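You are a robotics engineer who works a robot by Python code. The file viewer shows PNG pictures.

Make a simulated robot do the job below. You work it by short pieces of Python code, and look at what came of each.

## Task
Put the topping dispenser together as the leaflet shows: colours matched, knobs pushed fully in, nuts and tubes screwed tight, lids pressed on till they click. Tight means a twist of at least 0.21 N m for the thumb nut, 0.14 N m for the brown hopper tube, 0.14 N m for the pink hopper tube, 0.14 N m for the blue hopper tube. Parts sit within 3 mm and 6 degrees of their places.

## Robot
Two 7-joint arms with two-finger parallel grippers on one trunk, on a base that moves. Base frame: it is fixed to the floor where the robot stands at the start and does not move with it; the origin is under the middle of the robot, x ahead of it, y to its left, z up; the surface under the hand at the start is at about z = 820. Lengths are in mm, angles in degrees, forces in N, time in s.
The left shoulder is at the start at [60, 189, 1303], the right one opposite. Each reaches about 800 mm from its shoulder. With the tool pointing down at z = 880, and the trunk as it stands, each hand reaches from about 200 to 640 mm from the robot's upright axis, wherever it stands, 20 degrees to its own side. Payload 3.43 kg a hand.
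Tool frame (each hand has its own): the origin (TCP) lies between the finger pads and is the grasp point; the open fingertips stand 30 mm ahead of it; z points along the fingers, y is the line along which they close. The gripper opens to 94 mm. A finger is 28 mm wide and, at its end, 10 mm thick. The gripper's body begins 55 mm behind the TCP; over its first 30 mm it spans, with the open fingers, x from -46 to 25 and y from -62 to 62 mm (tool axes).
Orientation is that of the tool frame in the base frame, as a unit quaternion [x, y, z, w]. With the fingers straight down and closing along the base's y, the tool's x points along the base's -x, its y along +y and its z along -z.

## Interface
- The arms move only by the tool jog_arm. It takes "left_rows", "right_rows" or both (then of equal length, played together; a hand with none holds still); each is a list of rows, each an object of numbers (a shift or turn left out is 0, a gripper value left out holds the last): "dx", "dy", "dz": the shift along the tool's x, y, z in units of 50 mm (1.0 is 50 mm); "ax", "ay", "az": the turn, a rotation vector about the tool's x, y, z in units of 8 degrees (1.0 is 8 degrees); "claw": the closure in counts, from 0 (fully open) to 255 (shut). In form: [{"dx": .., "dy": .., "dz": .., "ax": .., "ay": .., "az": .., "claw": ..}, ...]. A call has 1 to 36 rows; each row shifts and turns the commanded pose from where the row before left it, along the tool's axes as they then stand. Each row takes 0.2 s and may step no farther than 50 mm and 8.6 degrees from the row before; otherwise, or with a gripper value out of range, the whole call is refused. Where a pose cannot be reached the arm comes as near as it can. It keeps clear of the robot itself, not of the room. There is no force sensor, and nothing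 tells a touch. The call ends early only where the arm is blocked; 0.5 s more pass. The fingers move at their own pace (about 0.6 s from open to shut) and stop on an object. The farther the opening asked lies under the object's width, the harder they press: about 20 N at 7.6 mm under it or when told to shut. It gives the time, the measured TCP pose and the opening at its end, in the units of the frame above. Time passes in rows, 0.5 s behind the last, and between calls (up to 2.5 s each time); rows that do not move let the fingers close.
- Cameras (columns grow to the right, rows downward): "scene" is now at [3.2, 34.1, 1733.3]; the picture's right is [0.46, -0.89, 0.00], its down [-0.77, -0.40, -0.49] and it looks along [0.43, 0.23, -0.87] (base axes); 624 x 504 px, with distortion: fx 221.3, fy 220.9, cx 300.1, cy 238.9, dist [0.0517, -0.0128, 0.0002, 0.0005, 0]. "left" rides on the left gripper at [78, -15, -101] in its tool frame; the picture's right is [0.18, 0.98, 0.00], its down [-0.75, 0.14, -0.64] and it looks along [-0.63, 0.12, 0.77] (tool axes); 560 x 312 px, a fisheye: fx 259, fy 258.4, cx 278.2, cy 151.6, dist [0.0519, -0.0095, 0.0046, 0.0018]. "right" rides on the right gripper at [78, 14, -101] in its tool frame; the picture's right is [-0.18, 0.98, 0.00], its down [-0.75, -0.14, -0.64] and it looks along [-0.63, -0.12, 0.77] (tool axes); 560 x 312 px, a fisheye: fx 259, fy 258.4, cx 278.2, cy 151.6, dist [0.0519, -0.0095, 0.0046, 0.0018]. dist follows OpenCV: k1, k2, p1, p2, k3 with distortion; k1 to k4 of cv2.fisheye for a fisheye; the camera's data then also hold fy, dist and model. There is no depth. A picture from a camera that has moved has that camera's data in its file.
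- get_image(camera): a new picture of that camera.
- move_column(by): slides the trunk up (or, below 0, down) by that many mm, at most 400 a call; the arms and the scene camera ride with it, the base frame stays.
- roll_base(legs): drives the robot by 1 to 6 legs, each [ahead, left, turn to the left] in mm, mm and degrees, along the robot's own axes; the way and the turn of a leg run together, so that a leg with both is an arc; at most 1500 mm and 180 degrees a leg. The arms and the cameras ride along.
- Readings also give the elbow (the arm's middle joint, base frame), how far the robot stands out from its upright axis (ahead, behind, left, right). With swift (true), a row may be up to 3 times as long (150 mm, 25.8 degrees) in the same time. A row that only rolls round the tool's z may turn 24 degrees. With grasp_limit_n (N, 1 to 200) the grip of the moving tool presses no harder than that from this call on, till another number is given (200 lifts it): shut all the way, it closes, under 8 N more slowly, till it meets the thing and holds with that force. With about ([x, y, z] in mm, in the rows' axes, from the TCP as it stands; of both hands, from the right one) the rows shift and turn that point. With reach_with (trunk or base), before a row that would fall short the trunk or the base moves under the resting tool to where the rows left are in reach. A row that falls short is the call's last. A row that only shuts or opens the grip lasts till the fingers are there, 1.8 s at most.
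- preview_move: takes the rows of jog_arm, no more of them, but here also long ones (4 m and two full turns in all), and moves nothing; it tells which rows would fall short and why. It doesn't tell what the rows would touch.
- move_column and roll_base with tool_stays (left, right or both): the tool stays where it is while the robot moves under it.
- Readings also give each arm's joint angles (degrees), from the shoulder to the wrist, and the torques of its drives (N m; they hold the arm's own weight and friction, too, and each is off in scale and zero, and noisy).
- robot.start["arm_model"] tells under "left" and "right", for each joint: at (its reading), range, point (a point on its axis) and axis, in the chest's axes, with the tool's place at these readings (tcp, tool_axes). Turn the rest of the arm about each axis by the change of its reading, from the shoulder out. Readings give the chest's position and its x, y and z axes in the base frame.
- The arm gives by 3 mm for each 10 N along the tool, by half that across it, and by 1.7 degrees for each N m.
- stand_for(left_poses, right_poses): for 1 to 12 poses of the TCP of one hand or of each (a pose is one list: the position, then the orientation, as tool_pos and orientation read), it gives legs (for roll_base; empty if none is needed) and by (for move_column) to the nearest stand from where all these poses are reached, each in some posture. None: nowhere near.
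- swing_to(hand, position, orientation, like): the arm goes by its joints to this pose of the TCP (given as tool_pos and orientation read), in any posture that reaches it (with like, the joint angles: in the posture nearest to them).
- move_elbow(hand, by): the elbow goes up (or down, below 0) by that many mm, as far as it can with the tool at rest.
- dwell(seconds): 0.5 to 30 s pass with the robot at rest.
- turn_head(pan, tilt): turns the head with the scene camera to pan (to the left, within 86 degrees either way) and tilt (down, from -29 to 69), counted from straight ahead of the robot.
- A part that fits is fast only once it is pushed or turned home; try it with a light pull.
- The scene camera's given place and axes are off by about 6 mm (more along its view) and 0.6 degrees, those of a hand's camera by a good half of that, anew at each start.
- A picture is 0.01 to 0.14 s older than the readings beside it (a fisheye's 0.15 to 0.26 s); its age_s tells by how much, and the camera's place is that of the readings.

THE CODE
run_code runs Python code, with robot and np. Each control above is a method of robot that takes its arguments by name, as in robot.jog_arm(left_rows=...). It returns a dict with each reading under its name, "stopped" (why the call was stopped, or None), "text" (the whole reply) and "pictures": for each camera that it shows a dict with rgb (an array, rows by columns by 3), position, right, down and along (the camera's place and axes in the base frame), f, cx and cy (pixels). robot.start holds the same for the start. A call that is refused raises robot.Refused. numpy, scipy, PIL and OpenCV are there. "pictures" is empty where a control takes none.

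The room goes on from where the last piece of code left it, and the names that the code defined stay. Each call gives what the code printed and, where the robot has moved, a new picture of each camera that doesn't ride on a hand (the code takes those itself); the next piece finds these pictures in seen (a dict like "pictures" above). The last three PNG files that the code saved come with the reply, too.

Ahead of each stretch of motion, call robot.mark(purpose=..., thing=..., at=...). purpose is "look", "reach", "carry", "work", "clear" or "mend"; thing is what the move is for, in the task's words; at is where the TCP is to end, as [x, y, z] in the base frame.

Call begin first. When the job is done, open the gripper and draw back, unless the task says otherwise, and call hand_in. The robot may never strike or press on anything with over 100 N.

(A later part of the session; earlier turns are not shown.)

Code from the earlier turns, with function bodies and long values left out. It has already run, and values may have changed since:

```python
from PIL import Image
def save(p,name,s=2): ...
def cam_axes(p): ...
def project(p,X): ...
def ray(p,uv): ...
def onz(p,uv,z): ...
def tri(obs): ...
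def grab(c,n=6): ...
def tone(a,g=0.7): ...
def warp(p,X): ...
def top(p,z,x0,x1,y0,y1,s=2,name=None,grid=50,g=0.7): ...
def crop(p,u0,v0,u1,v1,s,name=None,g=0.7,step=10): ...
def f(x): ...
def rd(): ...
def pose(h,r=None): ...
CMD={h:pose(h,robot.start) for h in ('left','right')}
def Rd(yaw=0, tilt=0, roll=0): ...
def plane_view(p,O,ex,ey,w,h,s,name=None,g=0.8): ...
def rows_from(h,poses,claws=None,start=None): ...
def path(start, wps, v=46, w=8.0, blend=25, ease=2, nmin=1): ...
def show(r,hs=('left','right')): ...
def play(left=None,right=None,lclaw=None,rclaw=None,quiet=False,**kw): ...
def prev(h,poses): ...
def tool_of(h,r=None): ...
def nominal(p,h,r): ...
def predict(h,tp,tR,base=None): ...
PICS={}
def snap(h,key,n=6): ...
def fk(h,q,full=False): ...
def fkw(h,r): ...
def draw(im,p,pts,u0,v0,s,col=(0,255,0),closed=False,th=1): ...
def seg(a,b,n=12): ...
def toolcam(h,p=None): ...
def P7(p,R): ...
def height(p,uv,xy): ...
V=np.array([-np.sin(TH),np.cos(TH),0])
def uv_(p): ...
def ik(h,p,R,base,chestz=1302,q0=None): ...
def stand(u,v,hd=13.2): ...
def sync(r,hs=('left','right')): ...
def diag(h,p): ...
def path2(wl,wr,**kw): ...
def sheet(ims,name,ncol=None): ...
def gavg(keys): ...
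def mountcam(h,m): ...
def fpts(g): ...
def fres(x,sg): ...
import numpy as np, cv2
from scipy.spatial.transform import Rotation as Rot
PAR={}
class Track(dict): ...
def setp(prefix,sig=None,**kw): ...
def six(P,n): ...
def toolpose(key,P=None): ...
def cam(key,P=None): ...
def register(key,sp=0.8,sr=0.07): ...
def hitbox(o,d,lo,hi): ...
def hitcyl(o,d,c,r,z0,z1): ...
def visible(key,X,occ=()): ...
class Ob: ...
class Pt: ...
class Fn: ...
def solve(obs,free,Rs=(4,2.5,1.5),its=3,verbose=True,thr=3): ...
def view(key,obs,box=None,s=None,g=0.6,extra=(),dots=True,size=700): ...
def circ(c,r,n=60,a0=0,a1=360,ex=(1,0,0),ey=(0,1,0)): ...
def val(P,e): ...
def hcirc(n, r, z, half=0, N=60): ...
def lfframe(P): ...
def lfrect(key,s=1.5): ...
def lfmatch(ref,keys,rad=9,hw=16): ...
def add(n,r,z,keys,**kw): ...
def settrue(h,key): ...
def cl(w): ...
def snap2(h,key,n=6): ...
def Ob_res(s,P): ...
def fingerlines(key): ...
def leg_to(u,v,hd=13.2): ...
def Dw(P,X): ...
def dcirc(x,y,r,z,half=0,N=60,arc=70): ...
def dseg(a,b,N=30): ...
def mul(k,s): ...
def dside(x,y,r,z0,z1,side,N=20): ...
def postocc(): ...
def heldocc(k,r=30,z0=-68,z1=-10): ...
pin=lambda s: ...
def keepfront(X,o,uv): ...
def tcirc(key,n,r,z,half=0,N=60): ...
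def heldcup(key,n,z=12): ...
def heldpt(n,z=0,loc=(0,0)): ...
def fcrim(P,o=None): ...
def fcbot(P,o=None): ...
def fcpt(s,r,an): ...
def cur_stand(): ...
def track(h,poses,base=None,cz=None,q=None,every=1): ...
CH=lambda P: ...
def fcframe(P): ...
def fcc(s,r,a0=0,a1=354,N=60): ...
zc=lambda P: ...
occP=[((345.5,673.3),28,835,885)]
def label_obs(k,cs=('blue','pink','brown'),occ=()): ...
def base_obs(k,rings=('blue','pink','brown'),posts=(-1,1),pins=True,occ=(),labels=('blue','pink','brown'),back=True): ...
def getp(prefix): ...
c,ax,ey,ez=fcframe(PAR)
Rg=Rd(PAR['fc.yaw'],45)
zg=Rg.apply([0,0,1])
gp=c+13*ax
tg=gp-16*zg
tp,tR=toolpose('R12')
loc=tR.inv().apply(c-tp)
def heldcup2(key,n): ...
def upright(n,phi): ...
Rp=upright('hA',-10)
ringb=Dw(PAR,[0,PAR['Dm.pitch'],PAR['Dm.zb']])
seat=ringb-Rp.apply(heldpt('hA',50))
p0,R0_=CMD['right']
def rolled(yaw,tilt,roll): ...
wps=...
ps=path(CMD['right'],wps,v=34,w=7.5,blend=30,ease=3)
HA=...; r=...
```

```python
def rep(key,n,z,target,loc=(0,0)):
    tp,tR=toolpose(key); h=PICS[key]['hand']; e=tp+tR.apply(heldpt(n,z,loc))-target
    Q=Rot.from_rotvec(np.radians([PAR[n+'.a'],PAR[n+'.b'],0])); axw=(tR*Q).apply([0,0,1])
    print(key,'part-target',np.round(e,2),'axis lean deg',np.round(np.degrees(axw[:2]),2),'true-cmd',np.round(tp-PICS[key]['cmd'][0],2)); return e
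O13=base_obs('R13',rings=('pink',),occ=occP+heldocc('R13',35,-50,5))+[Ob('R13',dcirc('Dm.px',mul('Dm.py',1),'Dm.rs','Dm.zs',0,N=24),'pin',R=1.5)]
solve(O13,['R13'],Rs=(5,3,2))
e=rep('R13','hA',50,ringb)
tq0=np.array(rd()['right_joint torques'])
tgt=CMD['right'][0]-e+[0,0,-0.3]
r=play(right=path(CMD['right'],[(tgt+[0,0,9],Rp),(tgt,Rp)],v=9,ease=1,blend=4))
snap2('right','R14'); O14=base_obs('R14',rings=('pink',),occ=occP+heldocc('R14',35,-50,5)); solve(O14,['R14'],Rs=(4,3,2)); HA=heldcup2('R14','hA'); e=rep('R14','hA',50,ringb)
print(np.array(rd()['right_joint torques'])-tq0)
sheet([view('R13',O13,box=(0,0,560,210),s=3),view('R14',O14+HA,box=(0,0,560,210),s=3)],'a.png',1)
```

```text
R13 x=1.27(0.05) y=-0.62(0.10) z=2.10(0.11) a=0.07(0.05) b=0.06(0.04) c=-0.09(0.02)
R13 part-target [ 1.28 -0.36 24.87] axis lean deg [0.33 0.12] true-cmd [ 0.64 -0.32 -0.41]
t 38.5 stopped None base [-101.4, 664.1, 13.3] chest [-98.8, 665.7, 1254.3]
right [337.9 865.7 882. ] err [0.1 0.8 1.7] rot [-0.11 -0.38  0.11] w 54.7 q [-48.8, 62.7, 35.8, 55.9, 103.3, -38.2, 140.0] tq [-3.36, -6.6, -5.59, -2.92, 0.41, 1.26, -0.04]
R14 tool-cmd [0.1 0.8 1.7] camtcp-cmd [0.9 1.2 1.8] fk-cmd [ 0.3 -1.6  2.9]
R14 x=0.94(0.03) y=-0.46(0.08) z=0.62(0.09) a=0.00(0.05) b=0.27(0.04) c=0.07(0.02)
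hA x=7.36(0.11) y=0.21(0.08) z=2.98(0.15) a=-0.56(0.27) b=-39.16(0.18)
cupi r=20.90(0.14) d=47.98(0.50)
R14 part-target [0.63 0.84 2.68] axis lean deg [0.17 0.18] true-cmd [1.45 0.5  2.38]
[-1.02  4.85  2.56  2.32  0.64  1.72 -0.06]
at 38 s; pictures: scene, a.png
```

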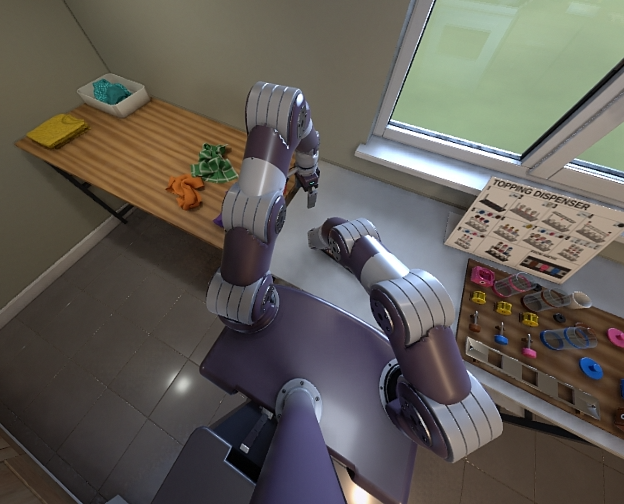

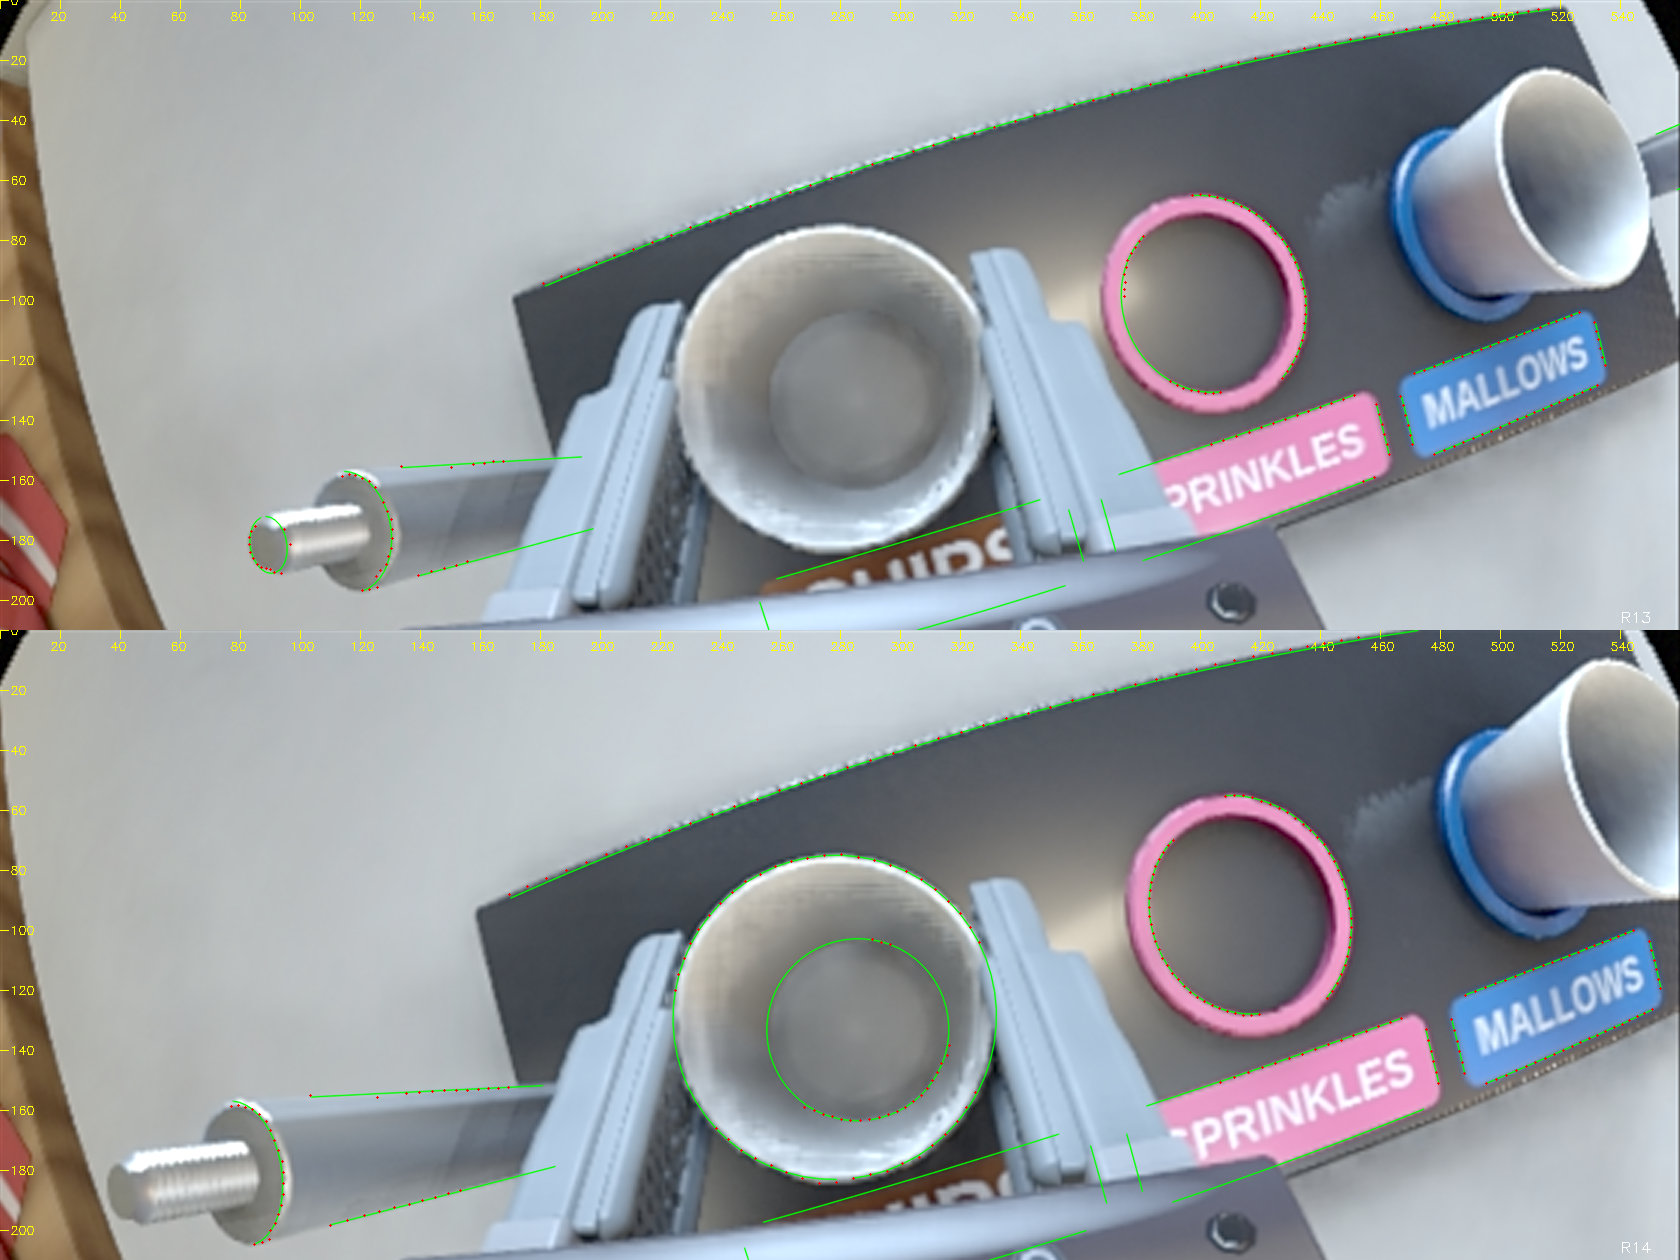

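```python
robot.mark(purpose='clear',thing='cup',at=list(map(float,tgt)))
r=play(right=[CMD['right']],rclaw=cl(74))
snap2('right','R15')
def Fw(P,n,X):
    a=np.radians(P[n+'.yaw']); X=np.asarray(X,float); c,s=np.cos(a),np.sin(a)
    return np.stack([P[n+'.x']+c*X[...,0]-s*X[...,1],P[n+'.y']+s*X[...,0]+c*X[...,1],P[n+'.z']+X[...,2]],-1)
def loc(fr,g):   # fr(P,X)->world ; g(P)->local points
    return lambda P,o=None: fr(P,g(P))
def lseg(a,b,N=20,m=0.08):
    def g(P):
        A=np.array([val(P,e) for e in a],float);B=np.array([val(P,e) for e in b],float); return seg(A+m*(B-A),B-m*(B-A),N)
    return g
print(tri([(cam('L0'),(225,47.5)),(cam('L4'),(509.5,53.5)),(cam('R11'),(124.5,66.5))]))
print(tri([(cam('L0'),(236,63)),(cam('L4'),(504.5,78)),(cam('R11'),(160,78))]))
print(tri([(cam('L0'),(232,31)),(cam('L4'),(526,35)),(cam('R11'),(124.5,43))]))
sheet([view('L0',[],box=(50,15,260,95),s=7.5),view('R11',[],box=(0,20,210,125),s=7.5)],'a.png',1)
view_=view('L4',[],box=(340,0,550,90),s=7.5); Image.fromarray(view_).save('b.png')
```

```text
t 39.2 stopped None base [-101.4, 664.1, 13.3] chest [-99.0, 667.5, 1253.2]
right [338.6 865.  878.5] err [ 0.8  0.1 -1.8] rot [-0.49 -0.1   0.22] w 73.8 q [-48.8, 63.3, 35.6, 55.8, 103.6, -38.1, 139.6] tq [-2.07, -10.81, -8.52, -5.04, -0.06, -0.54, -0.02]
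R15 tool-cmd [ 0.8  0.1 -1.8] camtcp-cmd [ 1.1  0.1 -2. ] fk-cmd [-1.7 -1.7 -2.7]
(array([308.71981047, 299.35599066, 851.83124046]), [array([-0.2, -0.1]), array([-0.2, -0.3]), array([1. , 0.5])])
(array([333.87112094, 320.34398153, 851.13443528]), [array([-0.2, -0. ]), array([0.3, 0.5]), array([-0.1, -0.7])])
(array([278.6955205 , 307.15473137, 850.95911364]), [array([-0.5, -0.7]), array([-0. ,  1.1]), array([ 0.5, -0.4])])
at 39 s; pictures: scene, a.png, b.png
```

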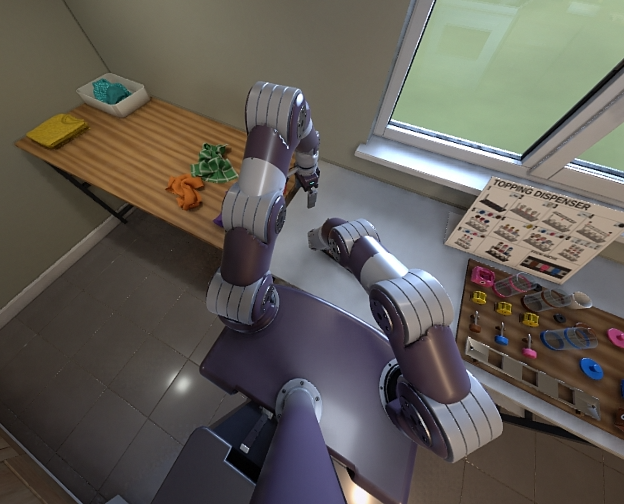

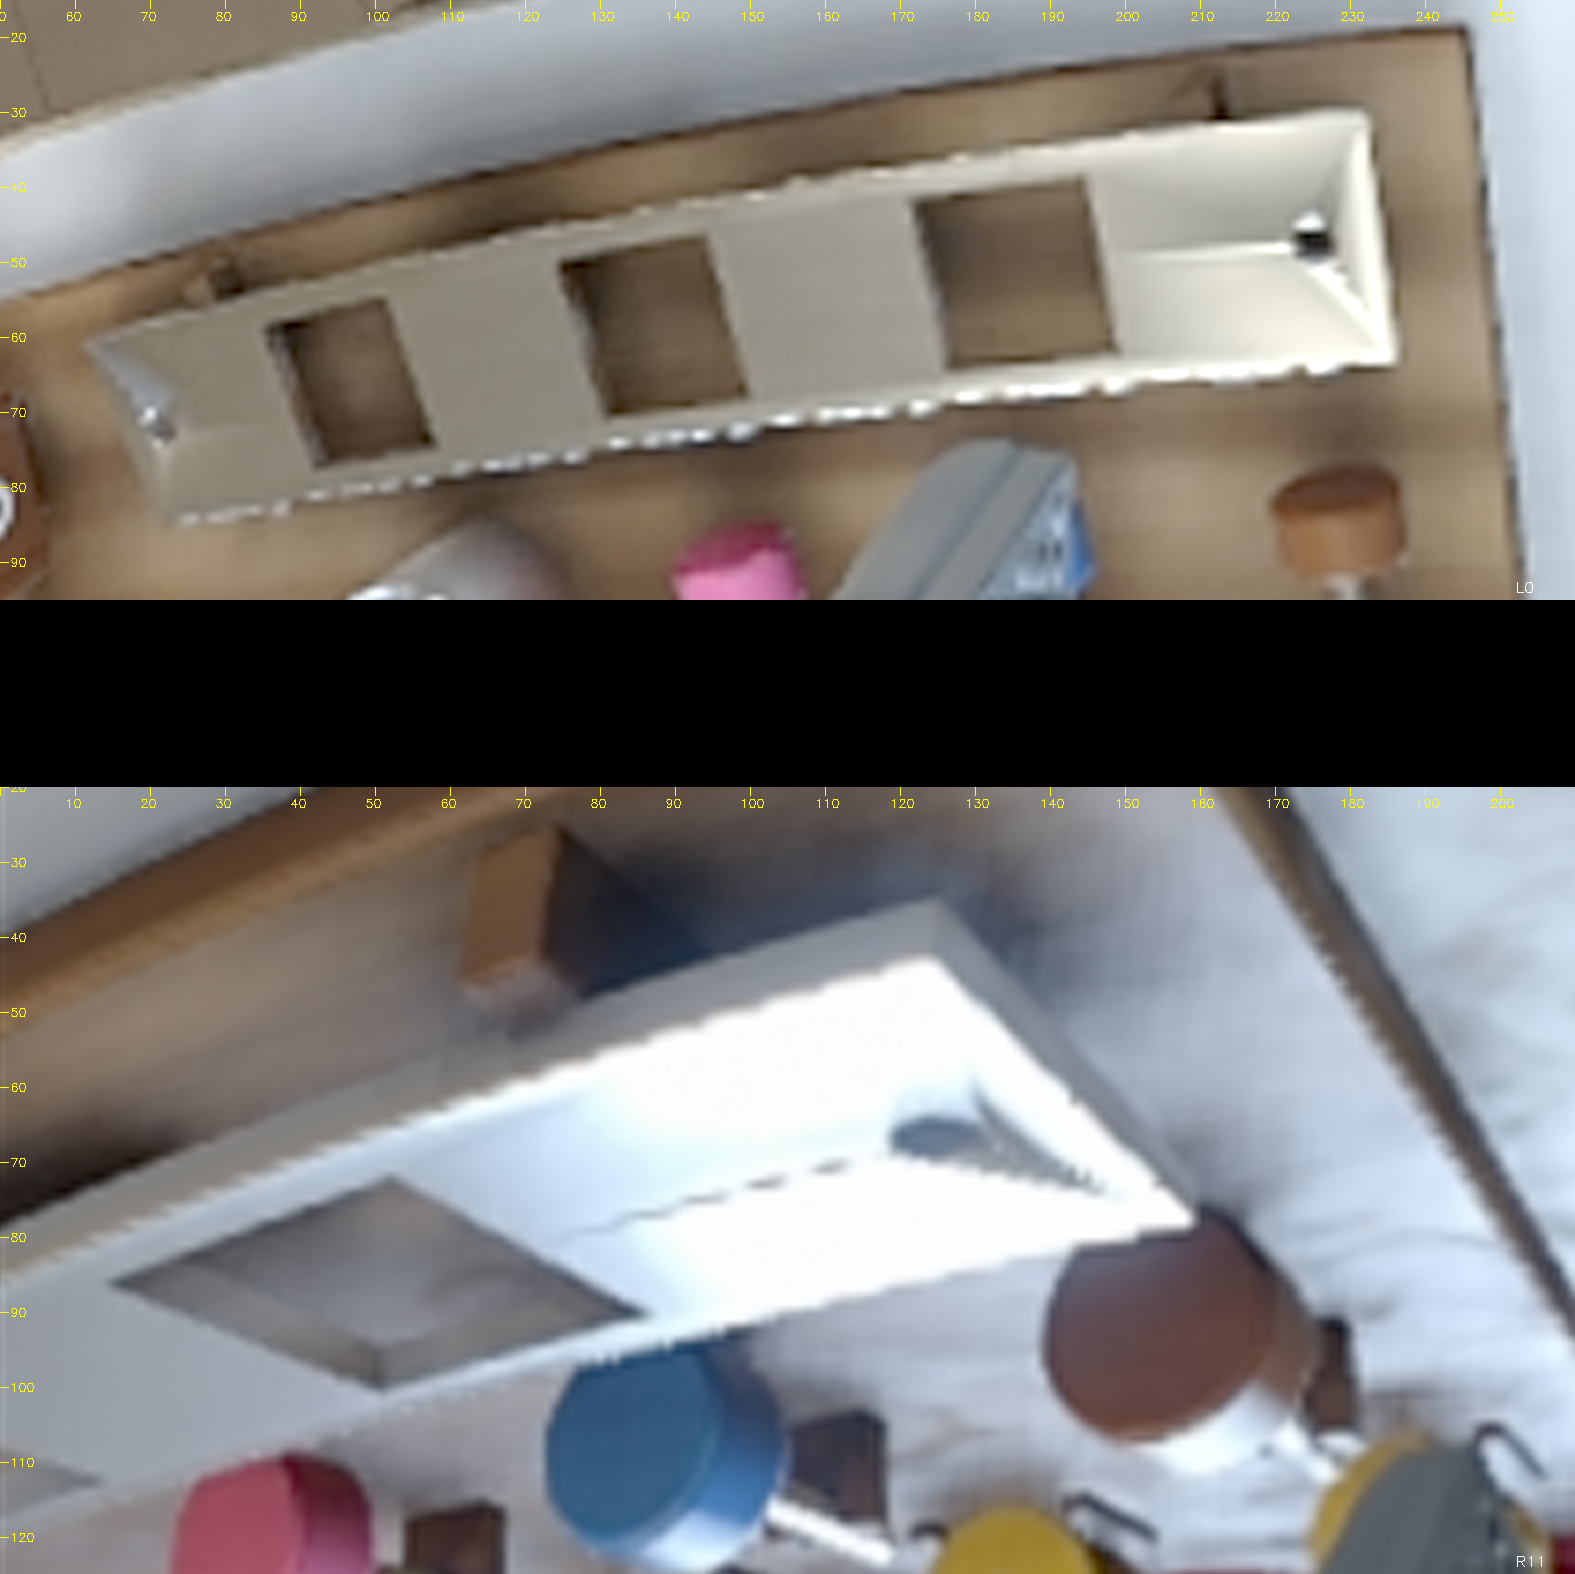

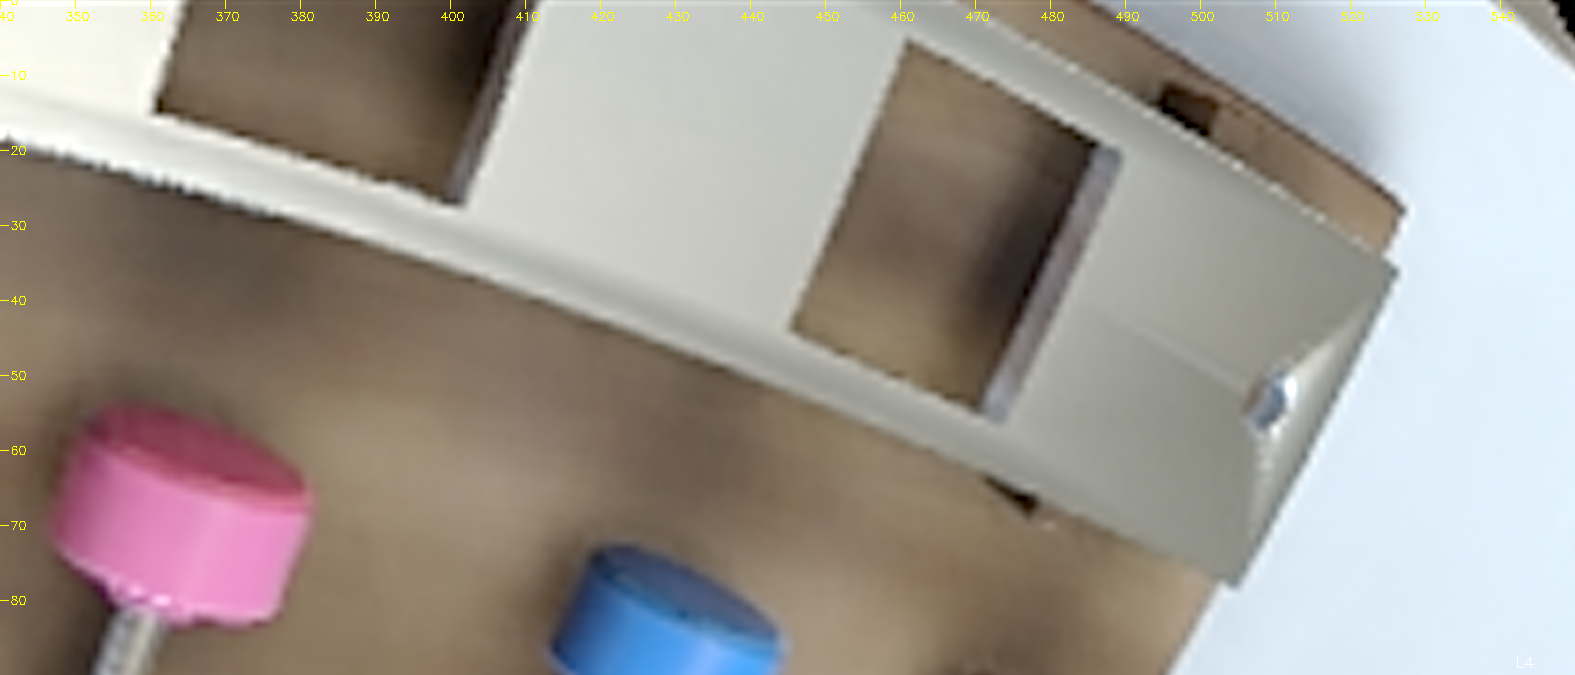

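```python
setp('B',x=(346.5,10),y=(138.5,10),z=(851,3),yaw=(13.2,3))
setp('Bm',hw=(28.6,2),hl=(179,3),hs=(21,2),hsy=(22.5,2),t=(6,1.5),rh=(4.5,1),pitch=(95,1),py=(165,1))
def bridge_obs(k,fr,occ=(),holes=(),sq=(-1,0,1),side=False,ends=True):
    out=[]; m=mul
    def A(a,b,nm,N=20,mm=0.08,**kw): out.append(Ob(k,loc(fr,lseg(a,b,N,mm)),nm,occ=occ,**kw))
    for s in(-1,1):
        A((m('Bm.hw',s),m('Bm.hl',-1),0),(m('Bm.hw',s),m('Bm.hl',1),0),'bedge%d'%s,80,0.02)
        if ends: A((m('Bm.hw',-1),m('Bm.hl',s),0),(m('Bm.hw',1),m('Bm.hl',s),0),'bend%d'%s)
    for j in sq:
        y=lambda t,j=j:(lambda P:P['Bm.pitch']*j+t*P['Bm.hsy'])
        for s in(-1,1):
            A((m('Bm.hs',s),y(-1),0),(m('Bm.hs',s),y(1),0),'sqx%d_%d'%(s,j),14); A((m('Bm.hs',-1),y(s),0),(m('Bm.hs',1),y(s),0),'sqy%d_%d'%(s,j),14)
    for s in holes: out.append(Ob(k,loc(fr,lambda P,s=s:circ([0,s*P['Bm.py'],0],P['Bm.rh'],24,0,345)),'bhole',occ=occ,R=1.5))
    if side: A((m('Bm.hw',-1),m('Bm.hl',-1),m('Bm.t',-1)),(m('Bm.hw',-1),m('Bm.hl',1),m('Bm.t',-1)),'bside',80,0.02)
    return out
frB=lambda P,X:Fw(P,'B',X)
BO=bridge_obs('L0',frB,holes=(1,))+bridge_obs('L4',frB,sq=(0,1),holes=(1,))+bridge_obs('R11',frB,sq=(1,),holes=(1,),side=True)+bridge_obs('L5',frB,sq=(-1,0))
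solve(BO,['B','Bm'],Rs=(4,3,2,1.5))
sheet([view('L0',BO,box=(50,15,260,95),s=5),view('R11',BO,box=(0,20,210,125),s=5),view('L4',BO,box=(340,0,550,90),s=5)],'a.png',1)
```

```text
B x=346.63(0.04) y=138.80(0.06) z=851.57(0.04) yaw=13.11(0.02)
Bm hw=29.05(0.04) hl=179.66(0.12) hs=21.43(0.05) hsy=21.24(0.06) t=5.74(0.10) rh=4.34(0.16) pitch=94.84(0.10) py=164.52(0.22)
at 39 s; pictures: a.png
```

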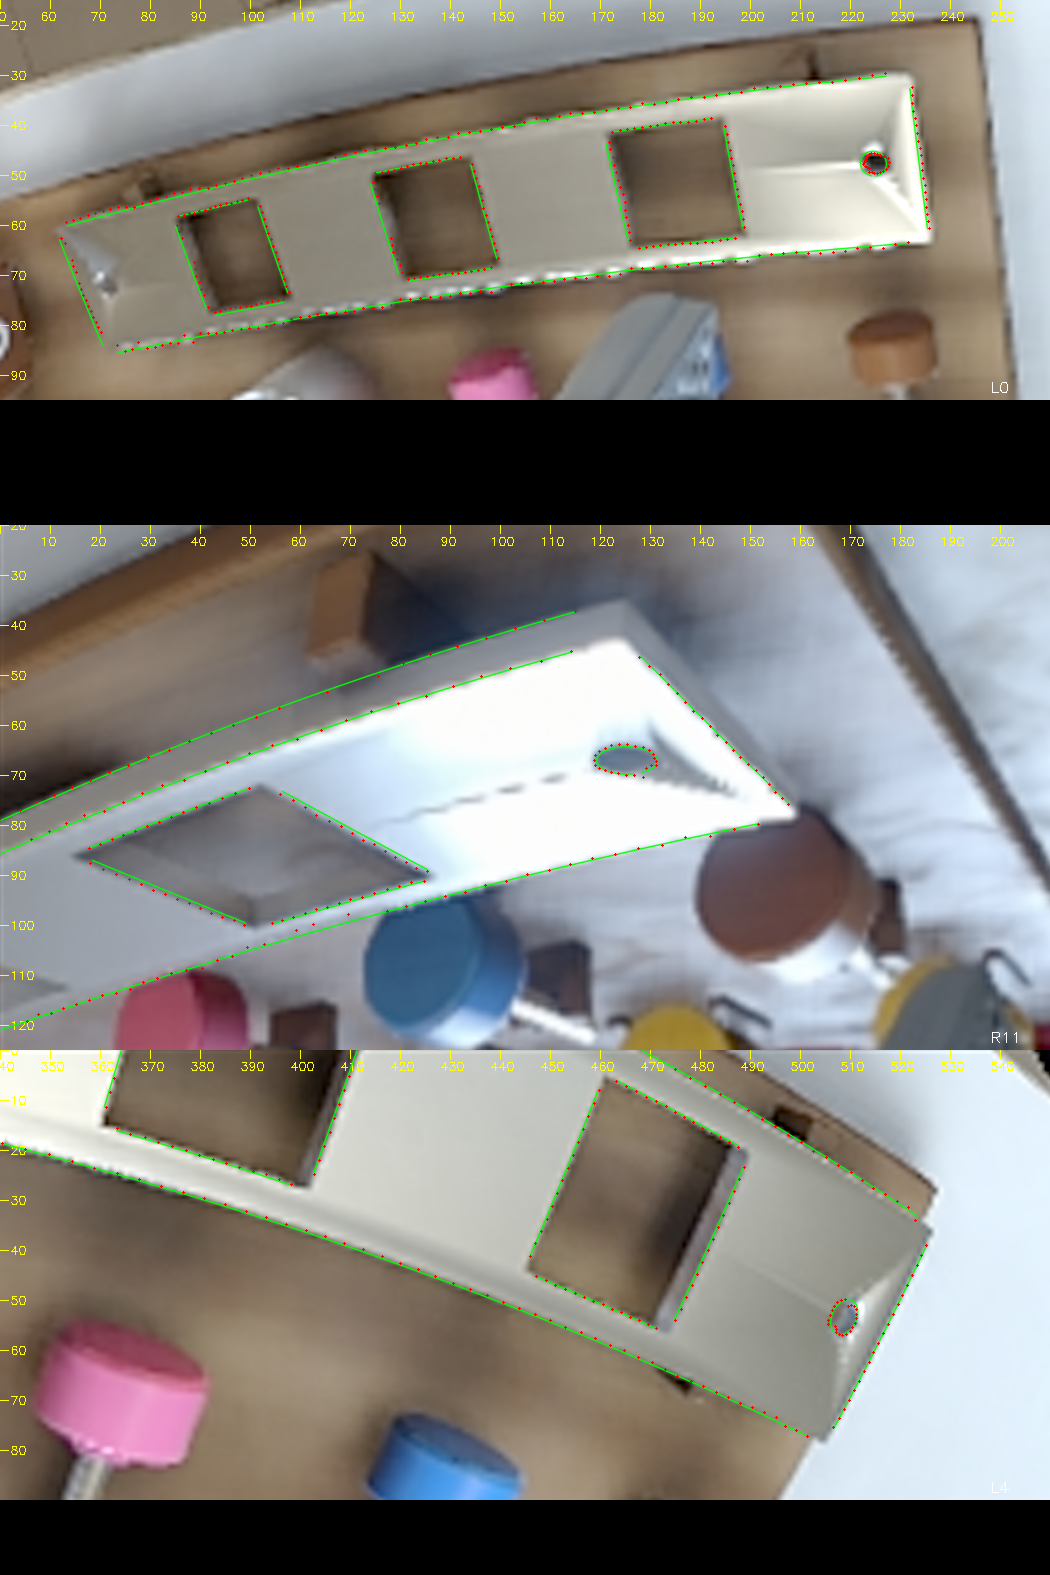

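```python
def shoulder(h,base=None):
    x,y,hd=base or cur_stand()[0]; a=np.radians(hd); s=189 if h=='left' else -189
    return np.array([x+58.4*np.cos(a)-s*np.sin(a),y+58.4*np.sin(a)+s*np.cos(a)])
def azim(h,p,base=None): d=np.array(p[:2])-shoulder(h,base); return float(np.degrees(np.arctan2(d[1],d[0])))
TV=60; sh=(671-TV)*V
settrue('left','L11')
p0,R0_=CMD['right']
azC=azim('right',[694,88],stand(55,TV)); print(azC)
RC=Rd(azC,18); zC=RC.apply([0,0,1]); gC=np.array([694.4,87.9,880.4])-9*zC; preC=gC-60*zC+[0,0,65]; print(gC,preC)
m1=np.array([350,740,1030.]); m2=np.array([440,705,1025.])
wr=[(p0+[0,0,115],R0_),(m1,rolled(azim('right',m1),39,100)),(m2,rolled(azim('right',m2),27,45)),(preC+sh,RC)]
wl=[([290,1000,1060],Rd(-35)),([215,900,1050],Rd(-55)),(np.array([346.6,138.8,965])+sh,Rd(13.1-90))]
pr=path(CMD['right'],wr,blend=30); print(len(pr))
pl=path(CMD['left'],wl,blend=30); pl=[CMD['left']]*(len(pr)-len(pl))+pl
track('right',pr,every=3);track('left',pl,every=4)
r=robot.preview_move(left_rows=rows_from('left',pl),right_rows=rows_from('right',pr)); print(r['text'])
```

```text
settrue left [-0.36 -1.42  0.23] [ 0.03 -0.14  0.1 ]
18.71215388554934
[691.76585255  87.00776745 888.95950865] [ 674.20486954   81.05955042 1011.02289962]
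31
0 [338. 865. 895.] [-49.  60.  36.  58. 105. -38. 139.] 0.0
3 [338. 861. 995.] [-48.  43.  35.  72. 108. -39. 130.] 0.0
6 [ 341.  836. 1003.] [-46.  35.  42.  80.  88. -36. 126.] 0.0
9 [ 343.  812. 1010.] [-42.  27.  48.  86.  65. -34. 122.] 0.0
12 [ 345.  787. 1017.] [-36.  20.  53.  91.  43. -32. 115.] 0.0
15 [ 348.  762. 1024.] [-29.  15.  55.  95.  21. -28. 107.] 0.0
18 [ 356.  738. 1030.] [-21.  13.  54.  97.  -1. -22.  98.] 0.0
21 [ 398.  721. 1027.] [-15.  19.  48.  90. -15.  -9.  84.] 0.0
24 [ 443.  704. 1024.] [-12.  34.  27.  92. -30.   0.  74.] 0.0
27 [ 498.  687. 1016.] [-7. 40. 30. 72.  4. 17. 13.] 0.0
30 [ 535.  676. 1011.] [-6. 49. 24. 61. -0. 28.  0.] 0.0
0 [ 330. 1039. 1060.] [ 10.  47.  -3.  97.   0.  39. -48.] 0.0
4 [ 330. 1039. 1060.] [ 10.  47.  -3.  97.   0.  39. -48.] 0.0
8 [ 330. 1039. 1060.] [ 10.  47.  -3.  97.   0.  39. -48.] 0.0
12 [ 330. 1039. 1060.] [ 10.  47.  -3.  97.   0.  39. -48.] 0.0
16 [ 330. 1039. 1060.] [ 10.  47.  -3.  97.   0.  39. -48.] 0.0
20 [ 320. 1029. 1060.] [  9.  45.  -2. 100.   0.  37. -50.] 0.0
24 [ 227.  915. 1051.] [ -4.  30.   5. 127.   0.  18. -62.] 0.0
28 [209. 770. 984.] [-31.  40.  10. 124.   1.   6. -55.] 0.0
30 [207. 734. 965.] [-37.  43.  10. 121.   1.   6. -54.] 0.0
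right hand would fall short: row 26, 27, 28, 29, 30, 31 (row 26: the arm can't take that pose from this posture; short by 6.0 mm and 2.0 degrees; another posture of the arm reaches the last pose; with reach_with the robot looks for a place from which the rows are in reach)
at 39 s; pictures: scene
```

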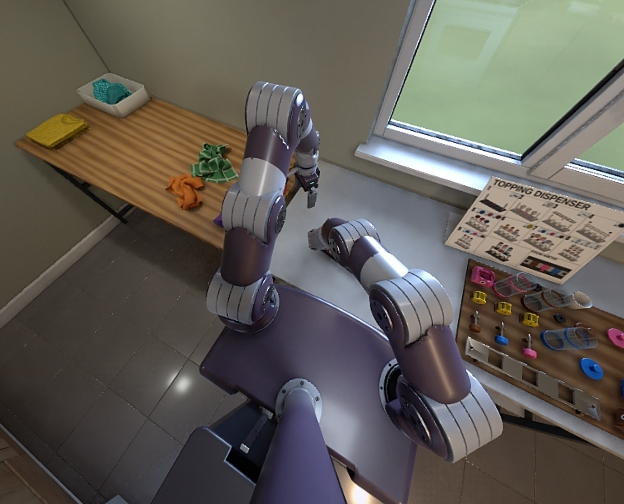

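```python
def inplane(h,a,b,t0,t1,r0,r1,n=8,base=None):
    out=[]
    for s in np.linspace(0,1,n+1)[1:]:
        p=np.array(a)*(1-s)+np.array(b)*s; out.append((p,rolled(azim(h,p,base),t0+(t1-t0)*s,r0+(r1-r0)*s)))
    return out
wr=[(p0+[0,0,115],R0_),(m1,rolled(azim('right',m1),39,100))]+inplane('right',m1,preC+sh,39,18,100,0,10)
pr=path(CMD['right'],wr,blend=30,w=8.3); print(len(pr))
pl=path(CMD['left'],wl,blend=30,nmin=16); pl=[CMD['left']]*(len(pr)-len(pl))+pl
r=robot.preview_move(left_rows=rows_from('left',pl),right_rows=rows_from('right',pr)); print(r['text'])
if 'every row' in r['text']:
    robot.mark(purpose='reach',thing='third cup and bridge',at=list(map(float,preC)))
    r=play(left=pl,right=pr,lclaw=cl(84),rclaw=[None]*5+[cl(80)])
    if not r['stopped']:
        snap2('left','L16');snap2('scene','S16')
        r=robot.roll_base(legs=[leg_to(55,TV)]); sync(r); show(r); leg_to(55,TV)
        snap2('right','R17');snap2('left','L17')
        sheet([view('R17',[],box=(0,0,560,200),s=3,extra=[circ([694.4,87.9,880.4],27.5)]),view('L17',bridge_obs('L17',frB),box=(0,0,560,200),s=3)],'a.png',1)
        sheet([view('L16',[],box=(0,0,560,200),s=3)],'b.png')
```

```text
30
every row is in reach
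t 46.3 stopped None base [-101.4, 664.1, 13.3] chest [-97.2, 664.2, 1255.6]
left [204.9 733.9 963.4] err [-2.2  0.2 -1.6] rot [ 0.07  0.09 -0.19] w 83.7 q [-37.4, 41.2, 14.0, 119.3, -0.3, 5.5, -52.7] tq [0.12, -10.85, -6.58, -1.68, 0.01, -0.03, 0.08]
right [ 533.9  675.1 1009.9] err [-0.8 -0.8 -1.1] rot [-0.1  -0.08 -0.16] w 79.7 q [-5.7, 47.2, 27.7, 59.4, -0.5, 27.5, 0.8] tq [-2.11, -11.33, -10.04, -7.12, 0.17, -0.22, 0.11]
L16 tool-cmd [-2.2  0.2 -1.6] camtcp-cmd [-0.7 -1.4  0.2] fk-cmd [-3.  -2.5  1.4]
at [ 54. 669.] heading 13.18
t 49.9 stopped None base [37.9, 80.9, 13.2] chest [41.0, 79.4, 1254.2]
left [342.9 148.7 964.4] err [0. 0. 0.] rot [0. 0. 0.] w 83.7 q [-37.4, 41.2, 14.0, 119.3, -0.3, 5.5, -52.6] tq [-0.56, -10.5, -6.81, -2.12, -0.01, 0.0, 0.11]
right [ 673.3   89.8 1010.2] err [0. 0. 0.] rot [0. 0. 0.] w 79.7 q [-5.7, 47.2, 27.7, 59.3, -0.5, 27.5, 0.8] tq [-1.13, -11.47, -9.49, -6.84, 0.25, -0.27, 0.02]
at [56. 69.] heading 13.2
R17 tool-cmd [0. 0. 0.] camtcp-cmd [-0.6  1.  -0.7] fk-cmd [-1.  -1.4  1.2]
L17 tool-cmd [0. 0. 0.] camtcp-cmd [ 2.2 -1.4  0.4] fk-cmd [-0.6 -2.6  0.6]
at 50 s; pictures: scene, a.png, b.png
```

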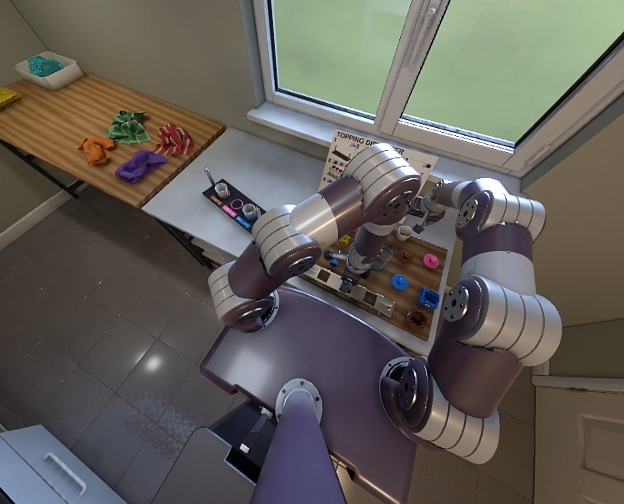

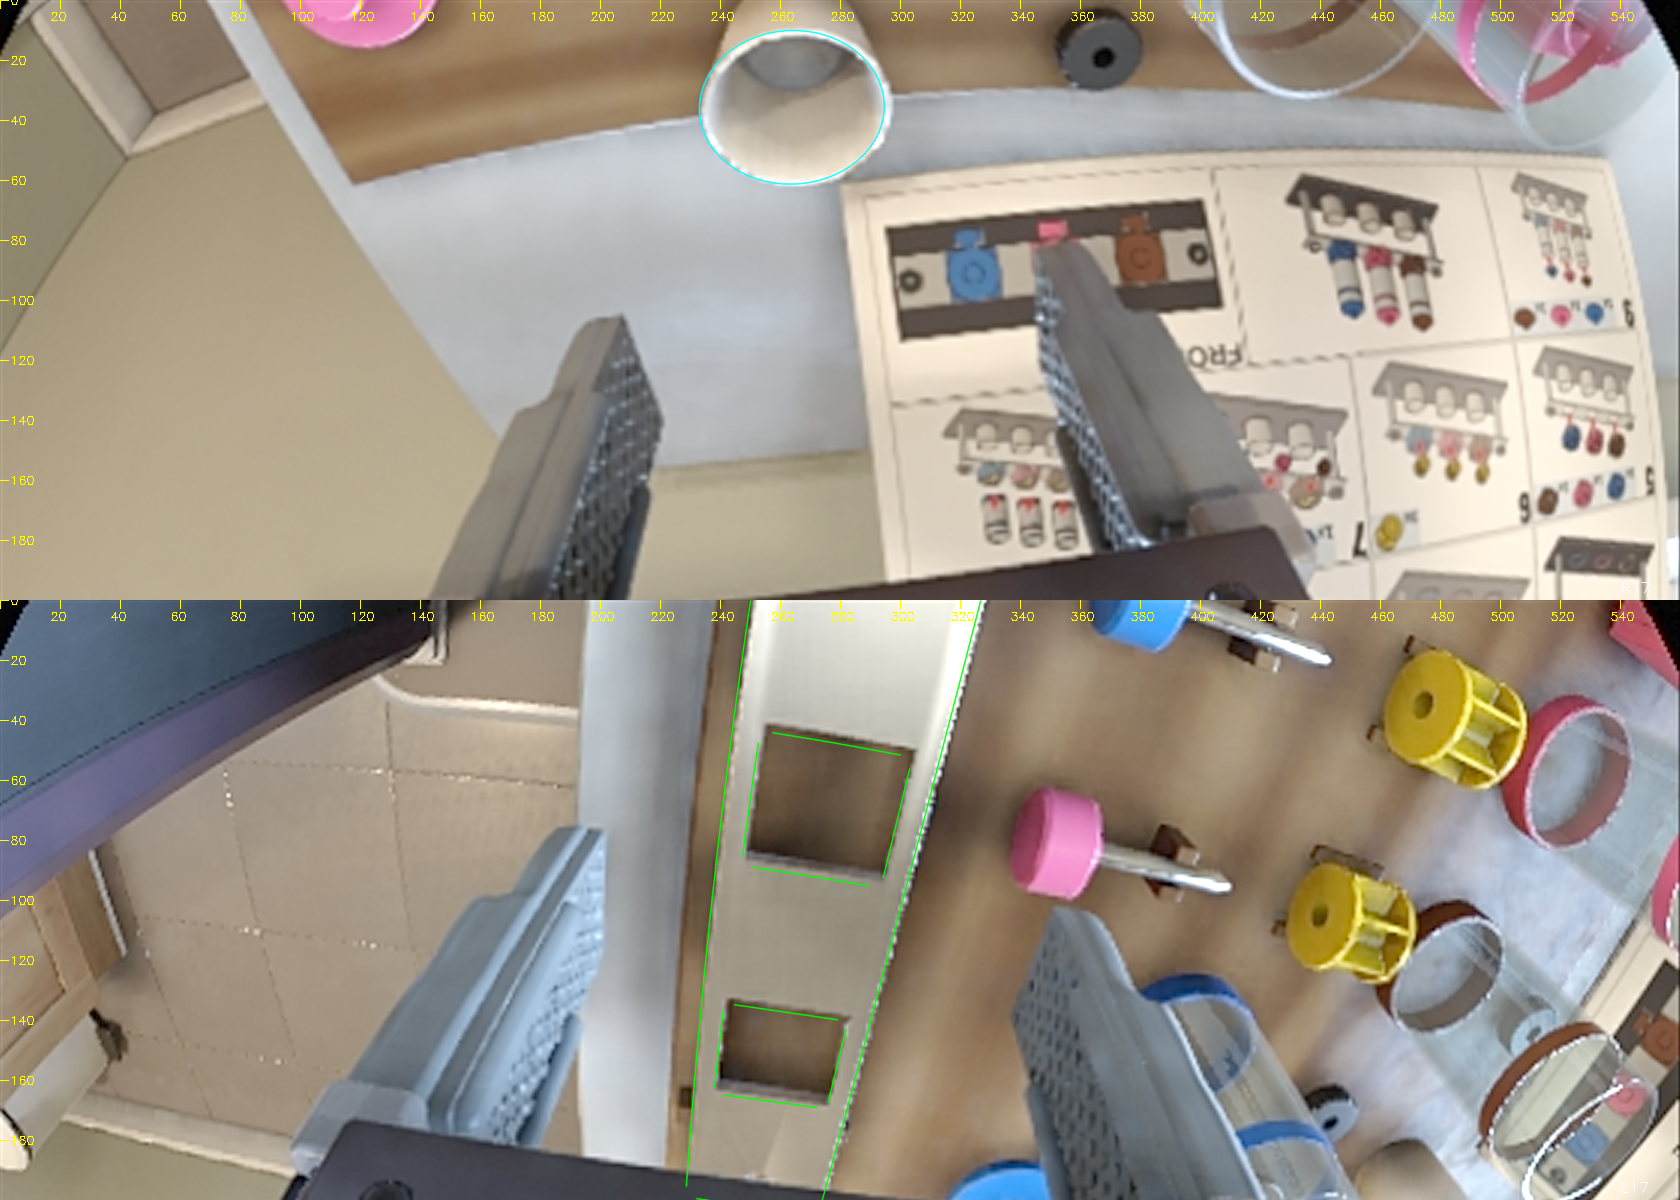

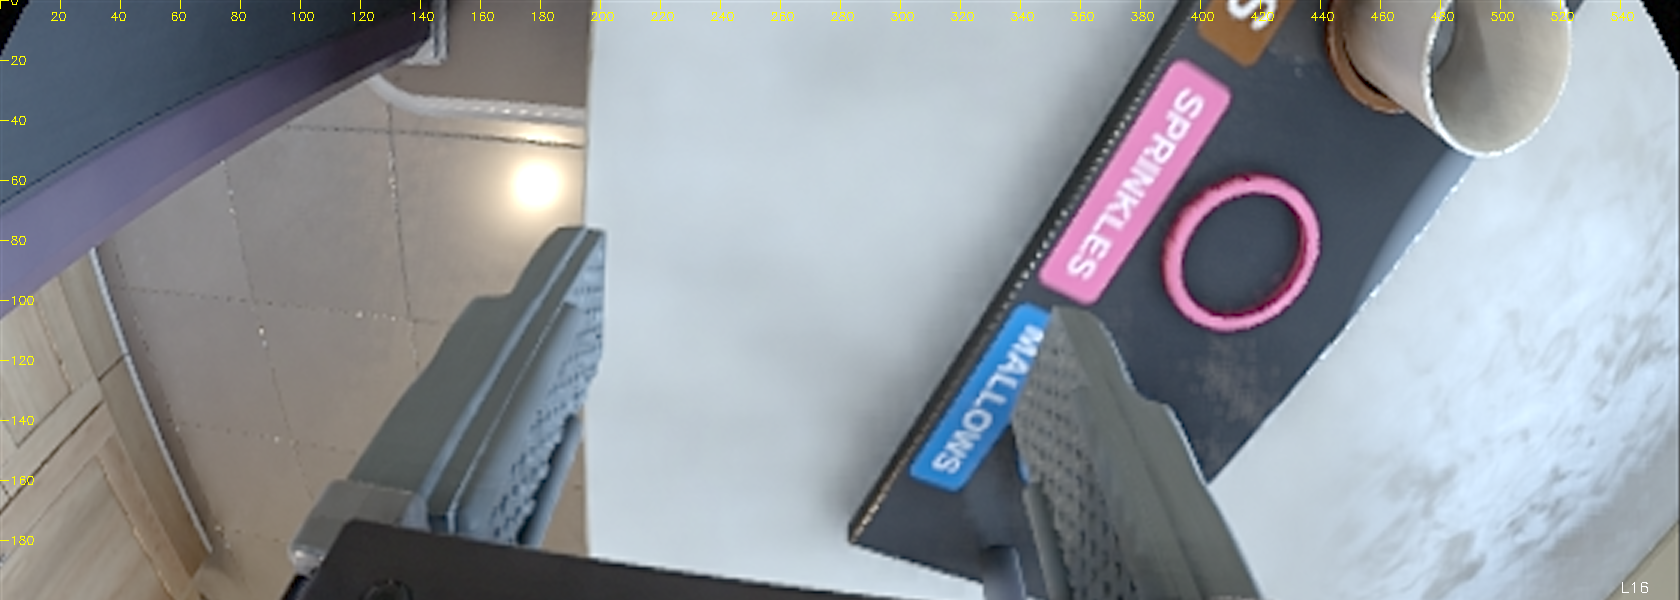

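```python
OC=[Ob('R17',hcirc('cupC','cup.r','cup.z'),pol=(1,1,1)),Ob('R17',hcirc('nut2','nut.rh','nut.z'),pol=(-1,-1,-1),R=2)]; OC[0].bias='bias.cup'; OC[0].name='cupC';OC[1].name='nut2'
solve(OC,['R17'],Rs=(4,3,2))
B17=bridge_obs('L17',frB,sq=(0,-1)); solve(B17,['L17'],Rs=(4,3,2))
settrue('left','L17');settrue('right','R17')
gB=np.array([PAR['B.x'],PAR['B.y'],865.5]); RB=Rd(PAR['B.yaw']-90)
pl,pr=path2([(gB+[0,0,40],RB),(gB,RB)],[(gC-40*zC+[0,0,10],RC),(gC,RC)],v=32,blend=15)
r=robot.preview_move(left_rows=rows_from('left',pl),right_rows=rows_from('right',pr)); print(r['text'])
if 'every row' in r['text']:
    robot.mark(purpose='reach',thing='third cup and bridge',at=list(map(float,gC)))
    n=len(pl); r=play(left=pl+[pl[-1]],right=pr+[pr[-1]],lclaw=[None]*n+[255],rclaw=[None]*n+[255])
    snap2('right','R18');snap2('left','L18')
    setp('hC',x=(0,5),y=(0,2),z=(9,5),a=(0,3),b=(18,4))
    def heldcup3(key,n):
        o=[Ob(key,tcirc(key,n,'cup.r',0),pol=(1,1,1)),Ob(key,tcirc(key,n,'cup.rb',52,1),pol=(1,1,1))]; o[0].bias='bias.cup'
        solve(o,[n],Rs=(5,3,2)); return o
    PAR['cup.rb']=21.6
    HC=heldcup3('R18','hC')
    sheet([view('R18',HC,box=(130,0,430,200),s=2.8),view('L18',bridge_obs('L18',frB),box=(130,0,430,200),s=2.8)],'a.png')
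```

```text
R17 x=0.46(0.26) y=-1.48(0.18) z=-0.34(0.38) a=-0.05(0.07) b=-0.01(0.07) c=0.02(0.07)
L17 x=-0.25(0.15) y=-2.65(0.17) z=-0.43(0.24) a=-0.02(0.06) b=0.01(0.07) c=0.10(0.04)
settrue left [ 0.83 -3.37 -0.23] [-0.01  0.05  0.12]
settrue right [ 0.17 -0.97 -0.69] [-0.08 -0.03  0.  ]
every row is in reach
t 53.0 stopped None base [37.8, 81.0, 13.2] chest [41.9, 78.1, 1253.5]
left [346.2 139.8 865.7] err [-0.4  1.   0.2] rot [-0.09  0.07 -0.2 ] w 57.7 q [-38.2, 57.9, 18.2, 106.4, 0.7, -2.5, -52.8] tq [0.45, -12.32, -6.11, -0.92, 0.22, -0.17, -0.03]
right [691.3  86.6 887.8] err [-0.5 -0.4 -1.2] rot [0.33 0.09 0.46] w 54.6 q [-4.7, 70.8, 23.0, 43.7, 1.3, 24.3, -2.3] tq [-1.77, -12.0, -9.32, -6.53, 0.3, -0.26, 0.04]
R18 tool-cmd [-0.5 -0.4 -1.2] camtcp-cmd [-0.4  1.2 -0.3] fk-cmd [-0.3 -0.9  0.4]
L18 tool-cmd [-0.4  1.   0.2] camtcp-cmd [0.9 0.3 2.1] fk-cmd [-1.3  0.6  0.2]
hC x=-1.03(0.21) y=-0.63(0.11) z=8.03(0.45) a=0.42(0.24) b=16.51(0.15)
at 53 s; pictures: scene, a.png
```

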